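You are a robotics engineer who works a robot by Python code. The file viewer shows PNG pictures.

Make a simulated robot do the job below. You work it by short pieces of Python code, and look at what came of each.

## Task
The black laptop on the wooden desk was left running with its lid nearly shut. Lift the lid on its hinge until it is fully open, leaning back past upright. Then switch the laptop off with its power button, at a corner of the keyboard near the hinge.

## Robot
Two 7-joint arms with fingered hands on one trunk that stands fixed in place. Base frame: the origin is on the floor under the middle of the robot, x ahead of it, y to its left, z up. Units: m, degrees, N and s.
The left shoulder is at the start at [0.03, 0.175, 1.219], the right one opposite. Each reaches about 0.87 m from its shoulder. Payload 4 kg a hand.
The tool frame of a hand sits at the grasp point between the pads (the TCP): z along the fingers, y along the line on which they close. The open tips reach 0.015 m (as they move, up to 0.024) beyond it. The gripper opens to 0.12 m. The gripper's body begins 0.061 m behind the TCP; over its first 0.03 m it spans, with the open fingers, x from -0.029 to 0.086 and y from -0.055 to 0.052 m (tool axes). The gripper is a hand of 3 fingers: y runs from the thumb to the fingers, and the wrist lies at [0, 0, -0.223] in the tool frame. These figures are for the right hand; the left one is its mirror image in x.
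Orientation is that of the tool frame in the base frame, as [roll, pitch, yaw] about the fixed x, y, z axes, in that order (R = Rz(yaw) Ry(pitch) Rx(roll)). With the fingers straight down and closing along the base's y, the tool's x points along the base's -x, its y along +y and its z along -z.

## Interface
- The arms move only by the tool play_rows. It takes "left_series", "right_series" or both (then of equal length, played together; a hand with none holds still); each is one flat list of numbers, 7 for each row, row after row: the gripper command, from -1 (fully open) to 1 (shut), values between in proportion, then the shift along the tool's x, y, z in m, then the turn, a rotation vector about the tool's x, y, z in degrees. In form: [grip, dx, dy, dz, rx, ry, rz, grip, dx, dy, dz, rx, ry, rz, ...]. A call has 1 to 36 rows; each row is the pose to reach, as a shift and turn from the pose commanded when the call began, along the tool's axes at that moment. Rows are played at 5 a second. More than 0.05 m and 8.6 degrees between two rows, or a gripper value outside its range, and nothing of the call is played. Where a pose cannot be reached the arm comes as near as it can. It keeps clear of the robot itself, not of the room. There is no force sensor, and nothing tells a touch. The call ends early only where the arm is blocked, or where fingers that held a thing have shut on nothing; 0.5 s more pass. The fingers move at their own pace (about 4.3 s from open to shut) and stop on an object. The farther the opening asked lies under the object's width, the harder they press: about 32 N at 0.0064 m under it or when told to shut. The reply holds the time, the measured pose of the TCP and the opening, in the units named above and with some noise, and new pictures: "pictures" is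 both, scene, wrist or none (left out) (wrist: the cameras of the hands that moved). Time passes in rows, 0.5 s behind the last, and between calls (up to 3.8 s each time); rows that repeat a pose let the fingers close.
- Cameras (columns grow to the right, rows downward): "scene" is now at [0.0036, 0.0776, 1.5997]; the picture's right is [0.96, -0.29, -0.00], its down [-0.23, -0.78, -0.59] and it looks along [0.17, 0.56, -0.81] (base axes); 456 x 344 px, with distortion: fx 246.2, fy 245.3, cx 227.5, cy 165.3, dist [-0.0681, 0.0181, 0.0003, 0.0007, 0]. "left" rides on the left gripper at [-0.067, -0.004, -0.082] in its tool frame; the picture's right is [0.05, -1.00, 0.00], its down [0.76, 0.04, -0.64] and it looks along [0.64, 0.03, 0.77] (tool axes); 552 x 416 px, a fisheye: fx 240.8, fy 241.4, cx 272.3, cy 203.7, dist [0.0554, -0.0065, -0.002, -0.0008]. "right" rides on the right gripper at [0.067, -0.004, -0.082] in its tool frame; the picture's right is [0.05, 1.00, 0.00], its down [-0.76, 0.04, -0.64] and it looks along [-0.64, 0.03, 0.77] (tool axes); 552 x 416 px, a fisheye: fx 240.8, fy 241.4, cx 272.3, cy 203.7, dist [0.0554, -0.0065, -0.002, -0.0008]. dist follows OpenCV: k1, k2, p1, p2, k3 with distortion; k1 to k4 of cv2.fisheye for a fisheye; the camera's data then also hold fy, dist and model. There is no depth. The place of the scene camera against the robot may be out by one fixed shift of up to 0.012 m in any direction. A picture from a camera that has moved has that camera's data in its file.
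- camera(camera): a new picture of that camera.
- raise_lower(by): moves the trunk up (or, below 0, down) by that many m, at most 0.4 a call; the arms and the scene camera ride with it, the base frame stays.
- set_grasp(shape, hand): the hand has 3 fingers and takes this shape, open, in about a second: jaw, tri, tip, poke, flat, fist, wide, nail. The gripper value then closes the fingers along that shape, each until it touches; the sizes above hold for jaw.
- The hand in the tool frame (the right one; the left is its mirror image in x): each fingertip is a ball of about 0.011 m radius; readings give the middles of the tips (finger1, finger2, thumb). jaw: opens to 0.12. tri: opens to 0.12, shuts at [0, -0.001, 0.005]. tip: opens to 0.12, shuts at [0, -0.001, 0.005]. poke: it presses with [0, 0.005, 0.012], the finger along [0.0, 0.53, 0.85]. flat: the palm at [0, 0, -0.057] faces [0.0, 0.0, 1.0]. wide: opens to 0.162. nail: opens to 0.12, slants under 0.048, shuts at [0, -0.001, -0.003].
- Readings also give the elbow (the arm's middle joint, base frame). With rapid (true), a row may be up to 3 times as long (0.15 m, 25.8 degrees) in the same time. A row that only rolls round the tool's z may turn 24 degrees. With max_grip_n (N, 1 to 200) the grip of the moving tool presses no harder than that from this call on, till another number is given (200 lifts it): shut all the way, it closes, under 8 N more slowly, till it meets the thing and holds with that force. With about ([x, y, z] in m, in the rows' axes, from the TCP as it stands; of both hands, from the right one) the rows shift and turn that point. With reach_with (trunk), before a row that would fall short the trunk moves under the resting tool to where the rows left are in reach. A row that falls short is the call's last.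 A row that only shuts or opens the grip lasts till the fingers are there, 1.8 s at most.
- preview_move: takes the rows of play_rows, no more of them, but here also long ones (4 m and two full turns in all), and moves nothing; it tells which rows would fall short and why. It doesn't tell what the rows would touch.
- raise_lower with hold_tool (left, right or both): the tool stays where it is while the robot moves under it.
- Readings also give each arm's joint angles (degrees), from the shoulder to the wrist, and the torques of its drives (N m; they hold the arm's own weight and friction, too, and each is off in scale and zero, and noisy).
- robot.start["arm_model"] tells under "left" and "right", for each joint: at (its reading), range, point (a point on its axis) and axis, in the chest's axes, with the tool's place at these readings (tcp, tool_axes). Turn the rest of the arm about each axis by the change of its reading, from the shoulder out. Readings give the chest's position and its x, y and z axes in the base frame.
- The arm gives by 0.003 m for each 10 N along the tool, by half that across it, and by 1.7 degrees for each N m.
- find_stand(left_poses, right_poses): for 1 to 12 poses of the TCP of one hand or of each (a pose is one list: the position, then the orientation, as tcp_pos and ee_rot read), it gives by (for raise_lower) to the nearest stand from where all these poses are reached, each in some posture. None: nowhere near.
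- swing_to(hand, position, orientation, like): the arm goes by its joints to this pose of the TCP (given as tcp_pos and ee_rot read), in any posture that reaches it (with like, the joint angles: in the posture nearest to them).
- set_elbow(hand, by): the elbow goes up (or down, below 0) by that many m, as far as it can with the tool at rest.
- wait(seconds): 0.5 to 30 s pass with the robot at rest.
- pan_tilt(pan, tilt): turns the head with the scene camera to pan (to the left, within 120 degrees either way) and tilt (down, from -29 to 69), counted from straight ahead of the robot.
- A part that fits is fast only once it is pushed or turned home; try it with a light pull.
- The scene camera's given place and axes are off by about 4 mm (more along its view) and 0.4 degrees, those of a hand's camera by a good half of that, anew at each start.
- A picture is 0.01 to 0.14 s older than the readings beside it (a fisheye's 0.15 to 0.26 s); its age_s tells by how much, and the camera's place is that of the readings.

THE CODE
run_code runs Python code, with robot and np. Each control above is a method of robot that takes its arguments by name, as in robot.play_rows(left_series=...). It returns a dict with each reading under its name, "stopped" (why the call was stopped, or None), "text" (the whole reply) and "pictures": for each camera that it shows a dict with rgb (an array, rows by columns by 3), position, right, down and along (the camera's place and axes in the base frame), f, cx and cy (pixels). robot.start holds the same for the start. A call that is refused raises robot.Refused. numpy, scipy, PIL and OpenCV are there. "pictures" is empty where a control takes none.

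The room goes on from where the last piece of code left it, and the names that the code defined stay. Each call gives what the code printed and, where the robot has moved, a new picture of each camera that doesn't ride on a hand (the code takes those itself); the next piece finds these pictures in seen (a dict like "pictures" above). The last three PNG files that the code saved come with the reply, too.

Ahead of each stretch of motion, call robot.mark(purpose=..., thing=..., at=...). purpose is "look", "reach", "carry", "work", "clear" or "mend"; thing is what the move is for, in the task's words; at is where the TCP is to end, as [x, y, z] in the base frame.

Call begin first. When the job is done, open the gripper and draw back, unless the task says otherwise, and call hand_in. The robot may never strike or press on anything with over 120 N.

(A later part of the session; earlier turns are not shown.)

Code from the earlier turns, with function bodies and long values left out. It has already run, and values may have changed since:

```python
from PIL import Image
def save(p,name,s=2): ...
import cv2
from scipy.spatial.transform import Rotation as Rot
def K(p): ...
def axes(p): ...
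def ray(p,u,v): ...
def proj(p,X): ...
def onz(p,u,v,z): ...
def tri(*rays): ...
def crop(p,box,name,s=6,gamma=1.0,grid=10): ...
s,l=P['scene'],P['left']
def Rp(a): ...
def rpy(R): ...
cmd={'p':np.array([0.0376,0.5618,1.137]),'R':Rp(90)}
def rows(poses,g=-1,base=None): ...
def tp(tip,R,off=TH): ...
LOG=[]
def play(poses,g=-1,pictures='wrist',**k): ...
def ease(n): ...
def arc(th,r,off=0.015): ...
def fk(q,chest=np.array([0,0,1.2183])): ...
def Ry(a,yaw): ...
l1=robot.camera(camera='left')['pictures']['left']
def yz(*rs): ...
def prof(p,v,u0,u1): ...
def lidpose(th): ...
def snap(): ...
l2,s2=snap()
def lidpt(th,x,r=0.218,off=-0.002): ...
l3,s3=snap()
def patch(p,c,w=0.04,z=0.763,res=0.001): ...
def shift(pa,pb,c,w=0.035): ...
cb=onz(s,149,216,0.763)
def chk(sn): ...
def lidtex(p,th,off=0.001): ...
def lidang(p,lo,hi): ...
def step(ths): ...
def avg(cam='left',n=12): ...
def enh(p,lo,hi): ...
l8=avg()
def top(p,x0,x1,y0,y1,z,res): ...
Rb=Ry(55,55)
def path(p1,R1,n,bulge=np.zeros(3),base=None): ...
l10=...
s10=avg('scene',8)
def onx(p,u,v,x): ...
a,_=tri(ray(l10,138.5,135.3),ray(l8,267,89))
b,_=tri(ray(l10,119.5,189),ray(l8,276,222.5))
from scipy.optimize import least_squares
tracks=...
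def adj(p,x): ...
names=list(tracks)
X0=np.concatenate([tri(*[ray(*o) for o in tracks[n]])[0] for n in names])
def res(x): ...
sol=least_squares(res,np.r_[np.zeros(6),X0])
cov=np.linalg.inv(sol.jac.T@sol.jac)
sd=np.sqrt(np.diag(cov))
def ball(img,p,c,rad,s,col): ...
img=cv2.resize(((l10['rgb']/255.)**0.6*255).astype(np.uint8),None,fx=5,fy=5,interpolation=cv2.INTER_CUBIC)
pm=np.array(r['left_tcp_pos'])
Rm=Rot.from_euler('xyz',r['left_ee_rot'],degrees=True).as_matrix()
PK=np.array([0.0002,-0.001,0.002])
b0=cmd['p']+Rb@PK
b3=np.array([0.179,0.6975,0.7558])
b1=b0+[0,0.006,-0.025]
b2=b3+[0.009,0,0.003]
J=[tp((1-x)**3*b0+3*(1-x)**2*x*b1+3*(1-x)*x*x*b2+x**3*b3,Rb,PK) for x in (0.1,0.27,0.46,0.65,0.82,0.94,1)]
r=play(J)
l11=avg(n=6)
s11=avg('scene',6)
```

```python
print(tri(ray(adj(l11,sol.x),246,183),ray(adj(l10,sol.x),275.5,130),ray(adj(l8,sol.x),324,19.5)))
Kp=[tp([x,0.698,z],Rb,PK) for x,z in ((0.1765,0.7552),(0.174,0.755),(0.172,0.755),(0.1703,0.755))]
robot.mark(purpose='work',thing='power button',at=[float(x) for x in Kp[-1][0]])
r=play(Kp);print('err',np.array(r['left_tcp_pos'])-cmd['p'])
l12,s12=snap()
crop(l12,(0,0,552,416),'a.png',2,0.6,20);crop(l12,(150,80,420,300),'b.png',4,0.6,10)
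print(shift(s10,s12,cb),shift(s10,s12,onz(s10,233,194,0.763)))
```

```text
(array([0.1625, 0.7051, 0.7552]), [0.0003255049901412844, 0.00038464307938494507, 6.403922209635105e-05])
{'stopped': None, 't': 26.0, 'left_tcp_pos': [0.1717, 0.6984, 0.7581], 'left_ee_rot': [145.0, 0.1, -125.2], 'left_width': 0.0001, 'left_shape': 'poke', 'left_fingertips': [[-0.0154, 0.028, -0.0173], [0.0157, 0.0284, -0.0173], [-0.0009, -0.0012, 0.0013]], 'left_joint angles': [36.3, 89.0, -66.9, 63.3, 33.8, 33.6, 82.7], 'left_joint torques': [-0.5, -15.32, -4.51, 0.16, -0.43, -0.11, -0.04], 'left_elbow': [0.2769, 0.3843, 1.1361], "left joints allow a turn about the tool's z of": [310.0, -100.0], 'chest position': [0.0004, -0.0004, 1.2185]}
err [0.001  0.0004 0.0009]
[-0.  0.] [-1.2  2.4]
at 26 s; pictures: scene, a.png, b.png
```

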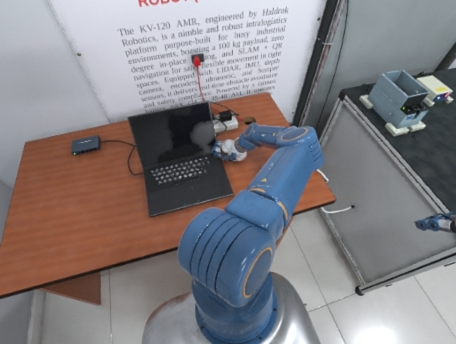

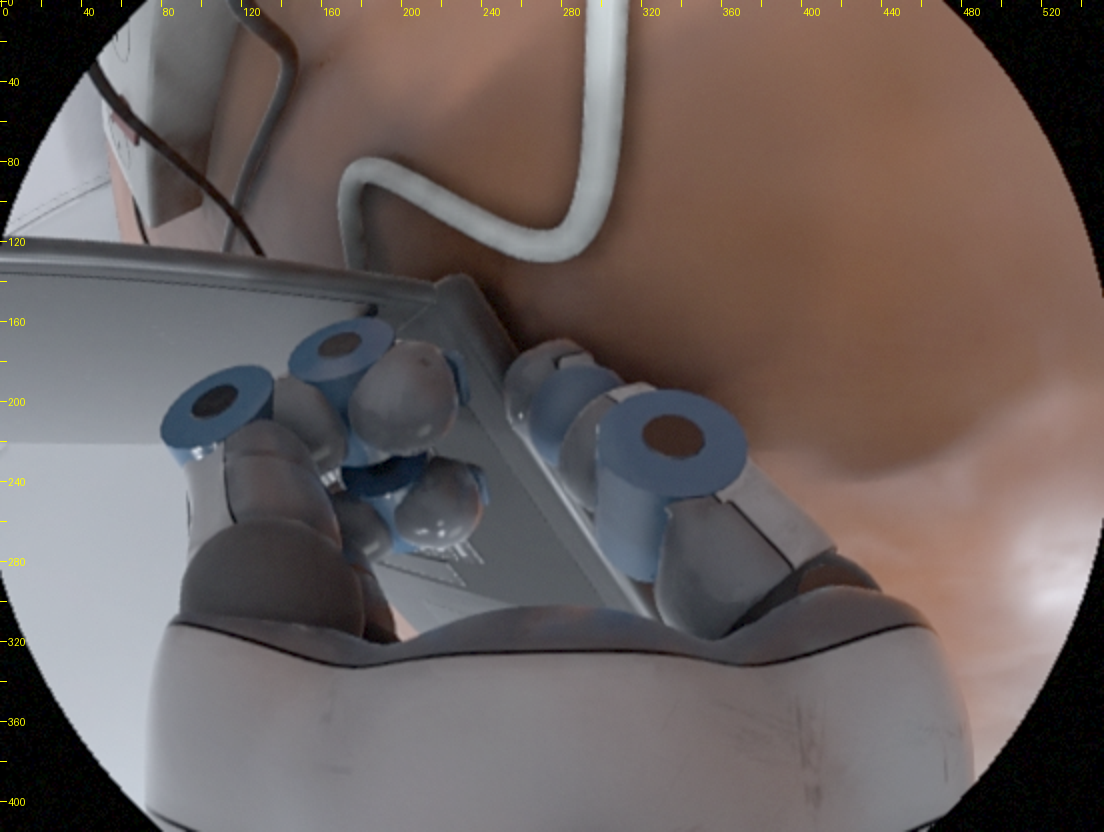

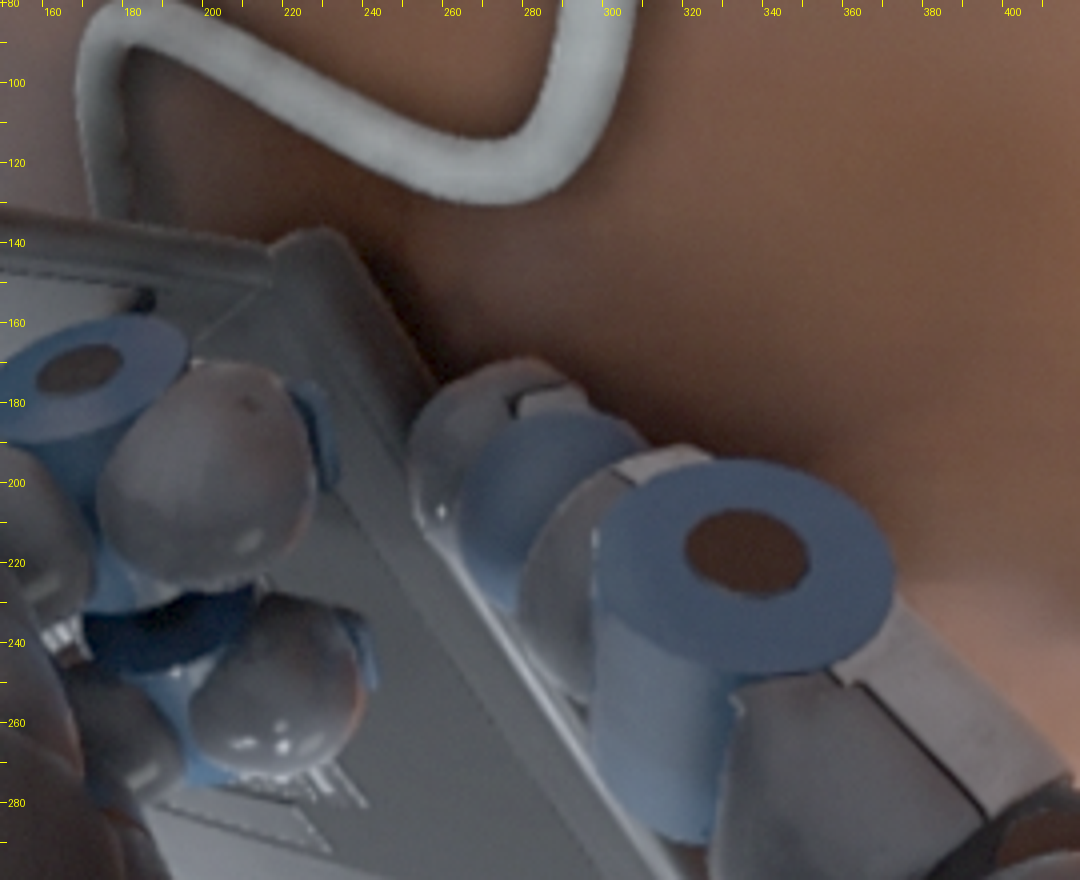

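```python
b0=cmd['p']+Rb@PK;b3=np.array([0.245,0.615,0.94]);b1=b0+[0.04,-0.003,0.008];b2=b3+[-0.015,0.045,-0.09]
Z=[tp((1-x)**3*b0+3*(1-x)**2*x*b1+3*(1-x)*x*x*b2+x**3*b3,Rb,PK) for x in (0.05,0.14,0.27,0.42,0.57,0.72,0.85,0.95,1)]
t=robot.preview_move(left_series=rows(Z))['text'];print(t)
if t.startswith('every'):
    robot.mark(purpose='clear',thing='power button',at=[float(x) for x in Z[-1][0]])
    r=play(Z);l13=avg(n=6);s13=avg('scene',6)
    crop(l13,(0,0,552,416),'a.png',2,0.7,20);crop(s13,(60,80,290,230),'b.png',5,0.7,10)
    print(shift(s10,s13,cb),shift(s10,s13,onz(s10,233,194,0.763)),'lid corner',shift(s10,s13,onz(s10,126,115,0.763),0.02))
```

```text
every row is in reach
left fingertips at the last pose, as now bent (base frame): [[0.244, 0.635, 0.971], [0.226, 0.61, 0.971], [0.245, 0.616, 0.94]]
{'stopped': None, 't': 28.3, 'left_tcp_pos': [0.2459, 0.6177, 0.9404], 'left_ee_rot': [145.1, 0.2, -125.2], 'left_width': 0.0001, 'left_shape': 'poke', 'left_fingertips': [[-0.0154, 0.028, -0.0173], [0.0157, 0.0284, -0.0173], [0.0002, -0.0006, 0.0016]], 'left_joint angles': [7.8, 70.0, -74.6, 91.9, 28.0, 39.1, 80.6], 'left_joint torques': [-3.08, -13.87, -5.87, -1.61, -0.56, -0.06, 0.03], 'left_elbow': [0.3374, 0.283, 1.2871], "left joints allow a turn about the tool's z of": [310.0, -110.0], 'chest position': [0.0002, -0.0004, 1.2185]}
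frame diff 8.030381944444445
frame diff 0.8282057493540051
[ 0.2 -0. ] [ 2.4 -3. ] lid corner [-0.7  0. ]
at 28 s; pictures: scene, a.png, b.png
```

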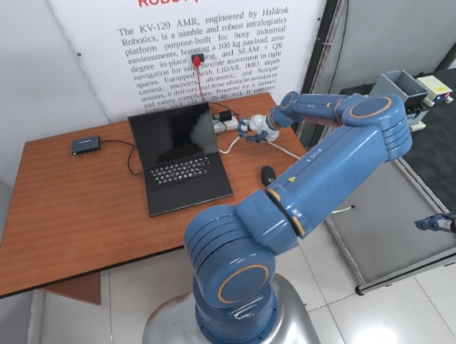

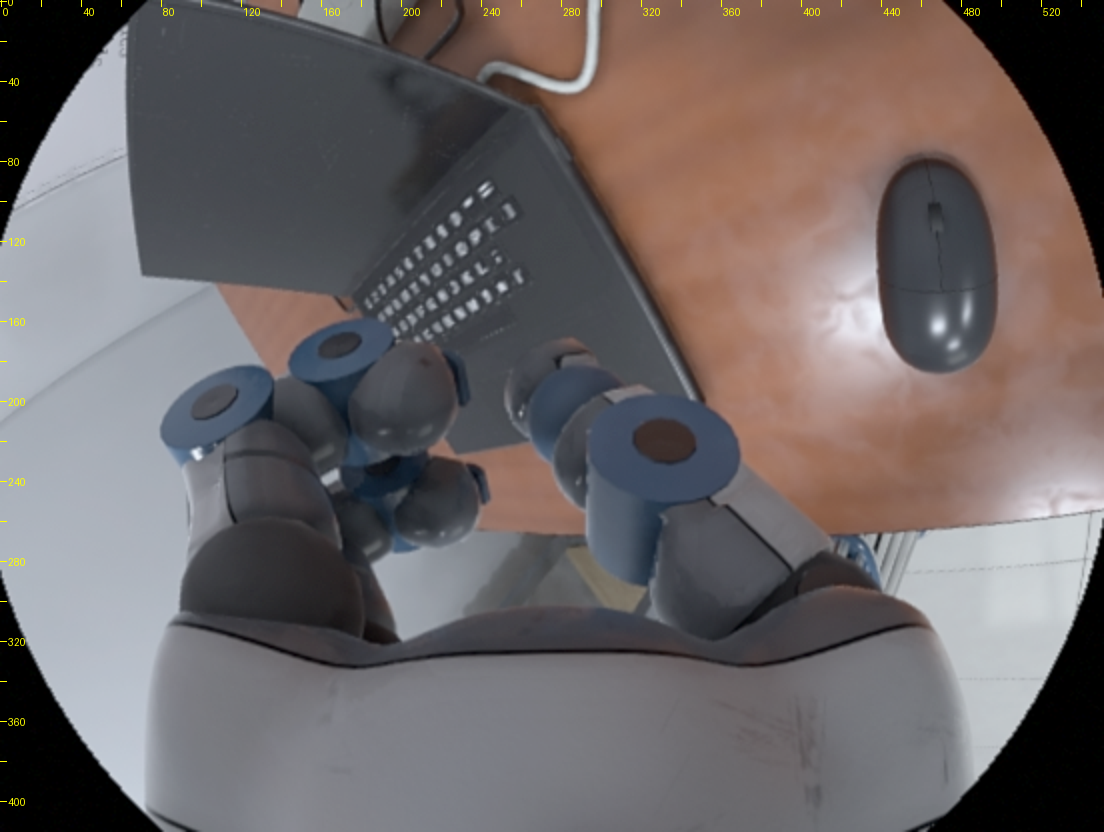

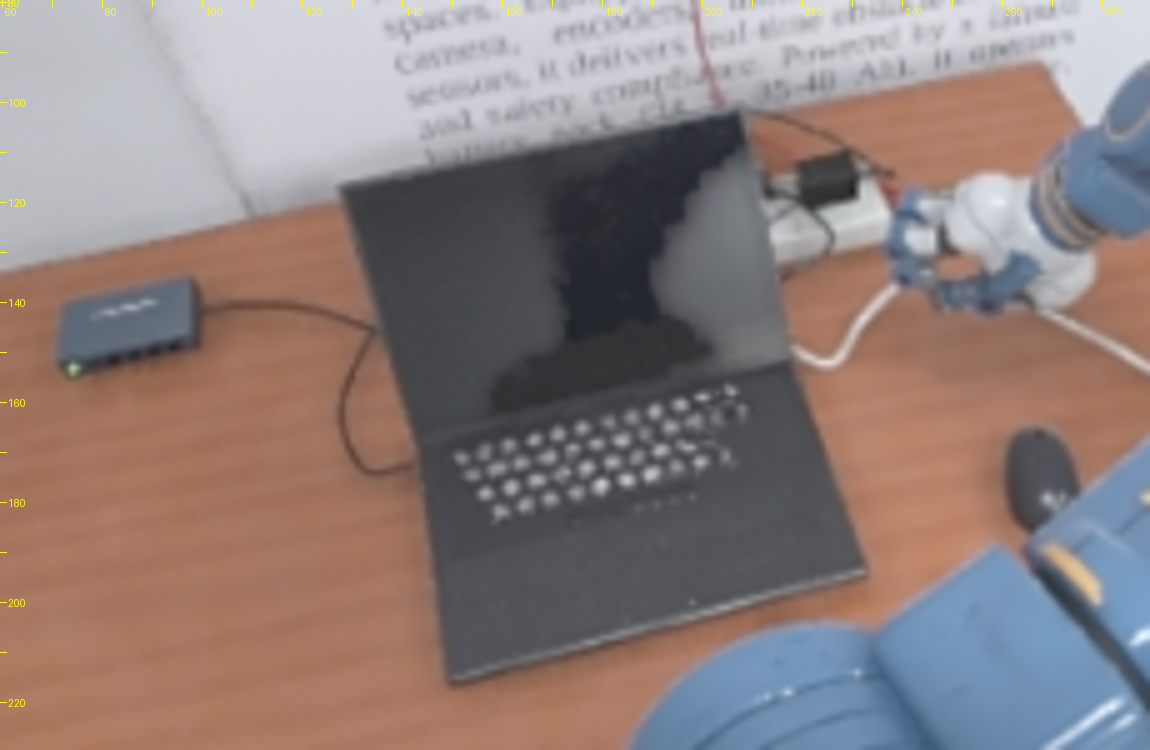

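```python
robot.mark(purpose='clear',thing='laptop',at=[float(x) for x in cmd['p']])
r=robot.set_grasp(shape='jaw',hand='left');print(r['left_width'],r['stopped'])
a13,a8=adj(l13,sol.x),adj(l8,sol.x)
tl=tri(ray(a13,71,137),ray(a8,191,293),ray(s13,127.3,116.5));hl=tri(ray(a13,174.5,148),ray(a8,301,227.5),ray(s13,142.5,168))
print(tl,hl,np.degrees(np.arctan2(tl[0][2]-hl[0][2],hl[0][1]-tl[0][1])))
print('base shift mm',shift(s,s13,cb))
```

```text
0.1195 None
(array([-0.166 ,  0.8552,  0.9447]), [0.005451315307031599, 0.005692955422940581, 0.009561612768109054]) (array([-0.1622,  0.728 ,  0.768 ]), [0.00839492136210416, 0.004277250543128345, 0.012284493670461076]) 125.7656238924361
base shift mm [-0.3  0.2]
at 29 s; pictures: scene
```

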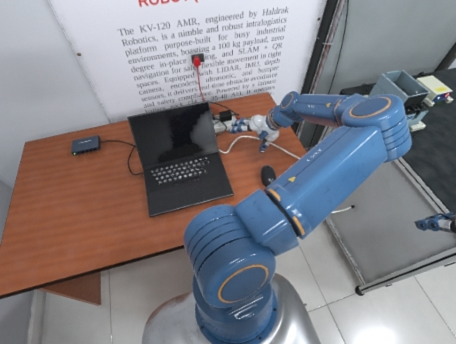

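Request:
hand_in()

```text
Handed in.
```

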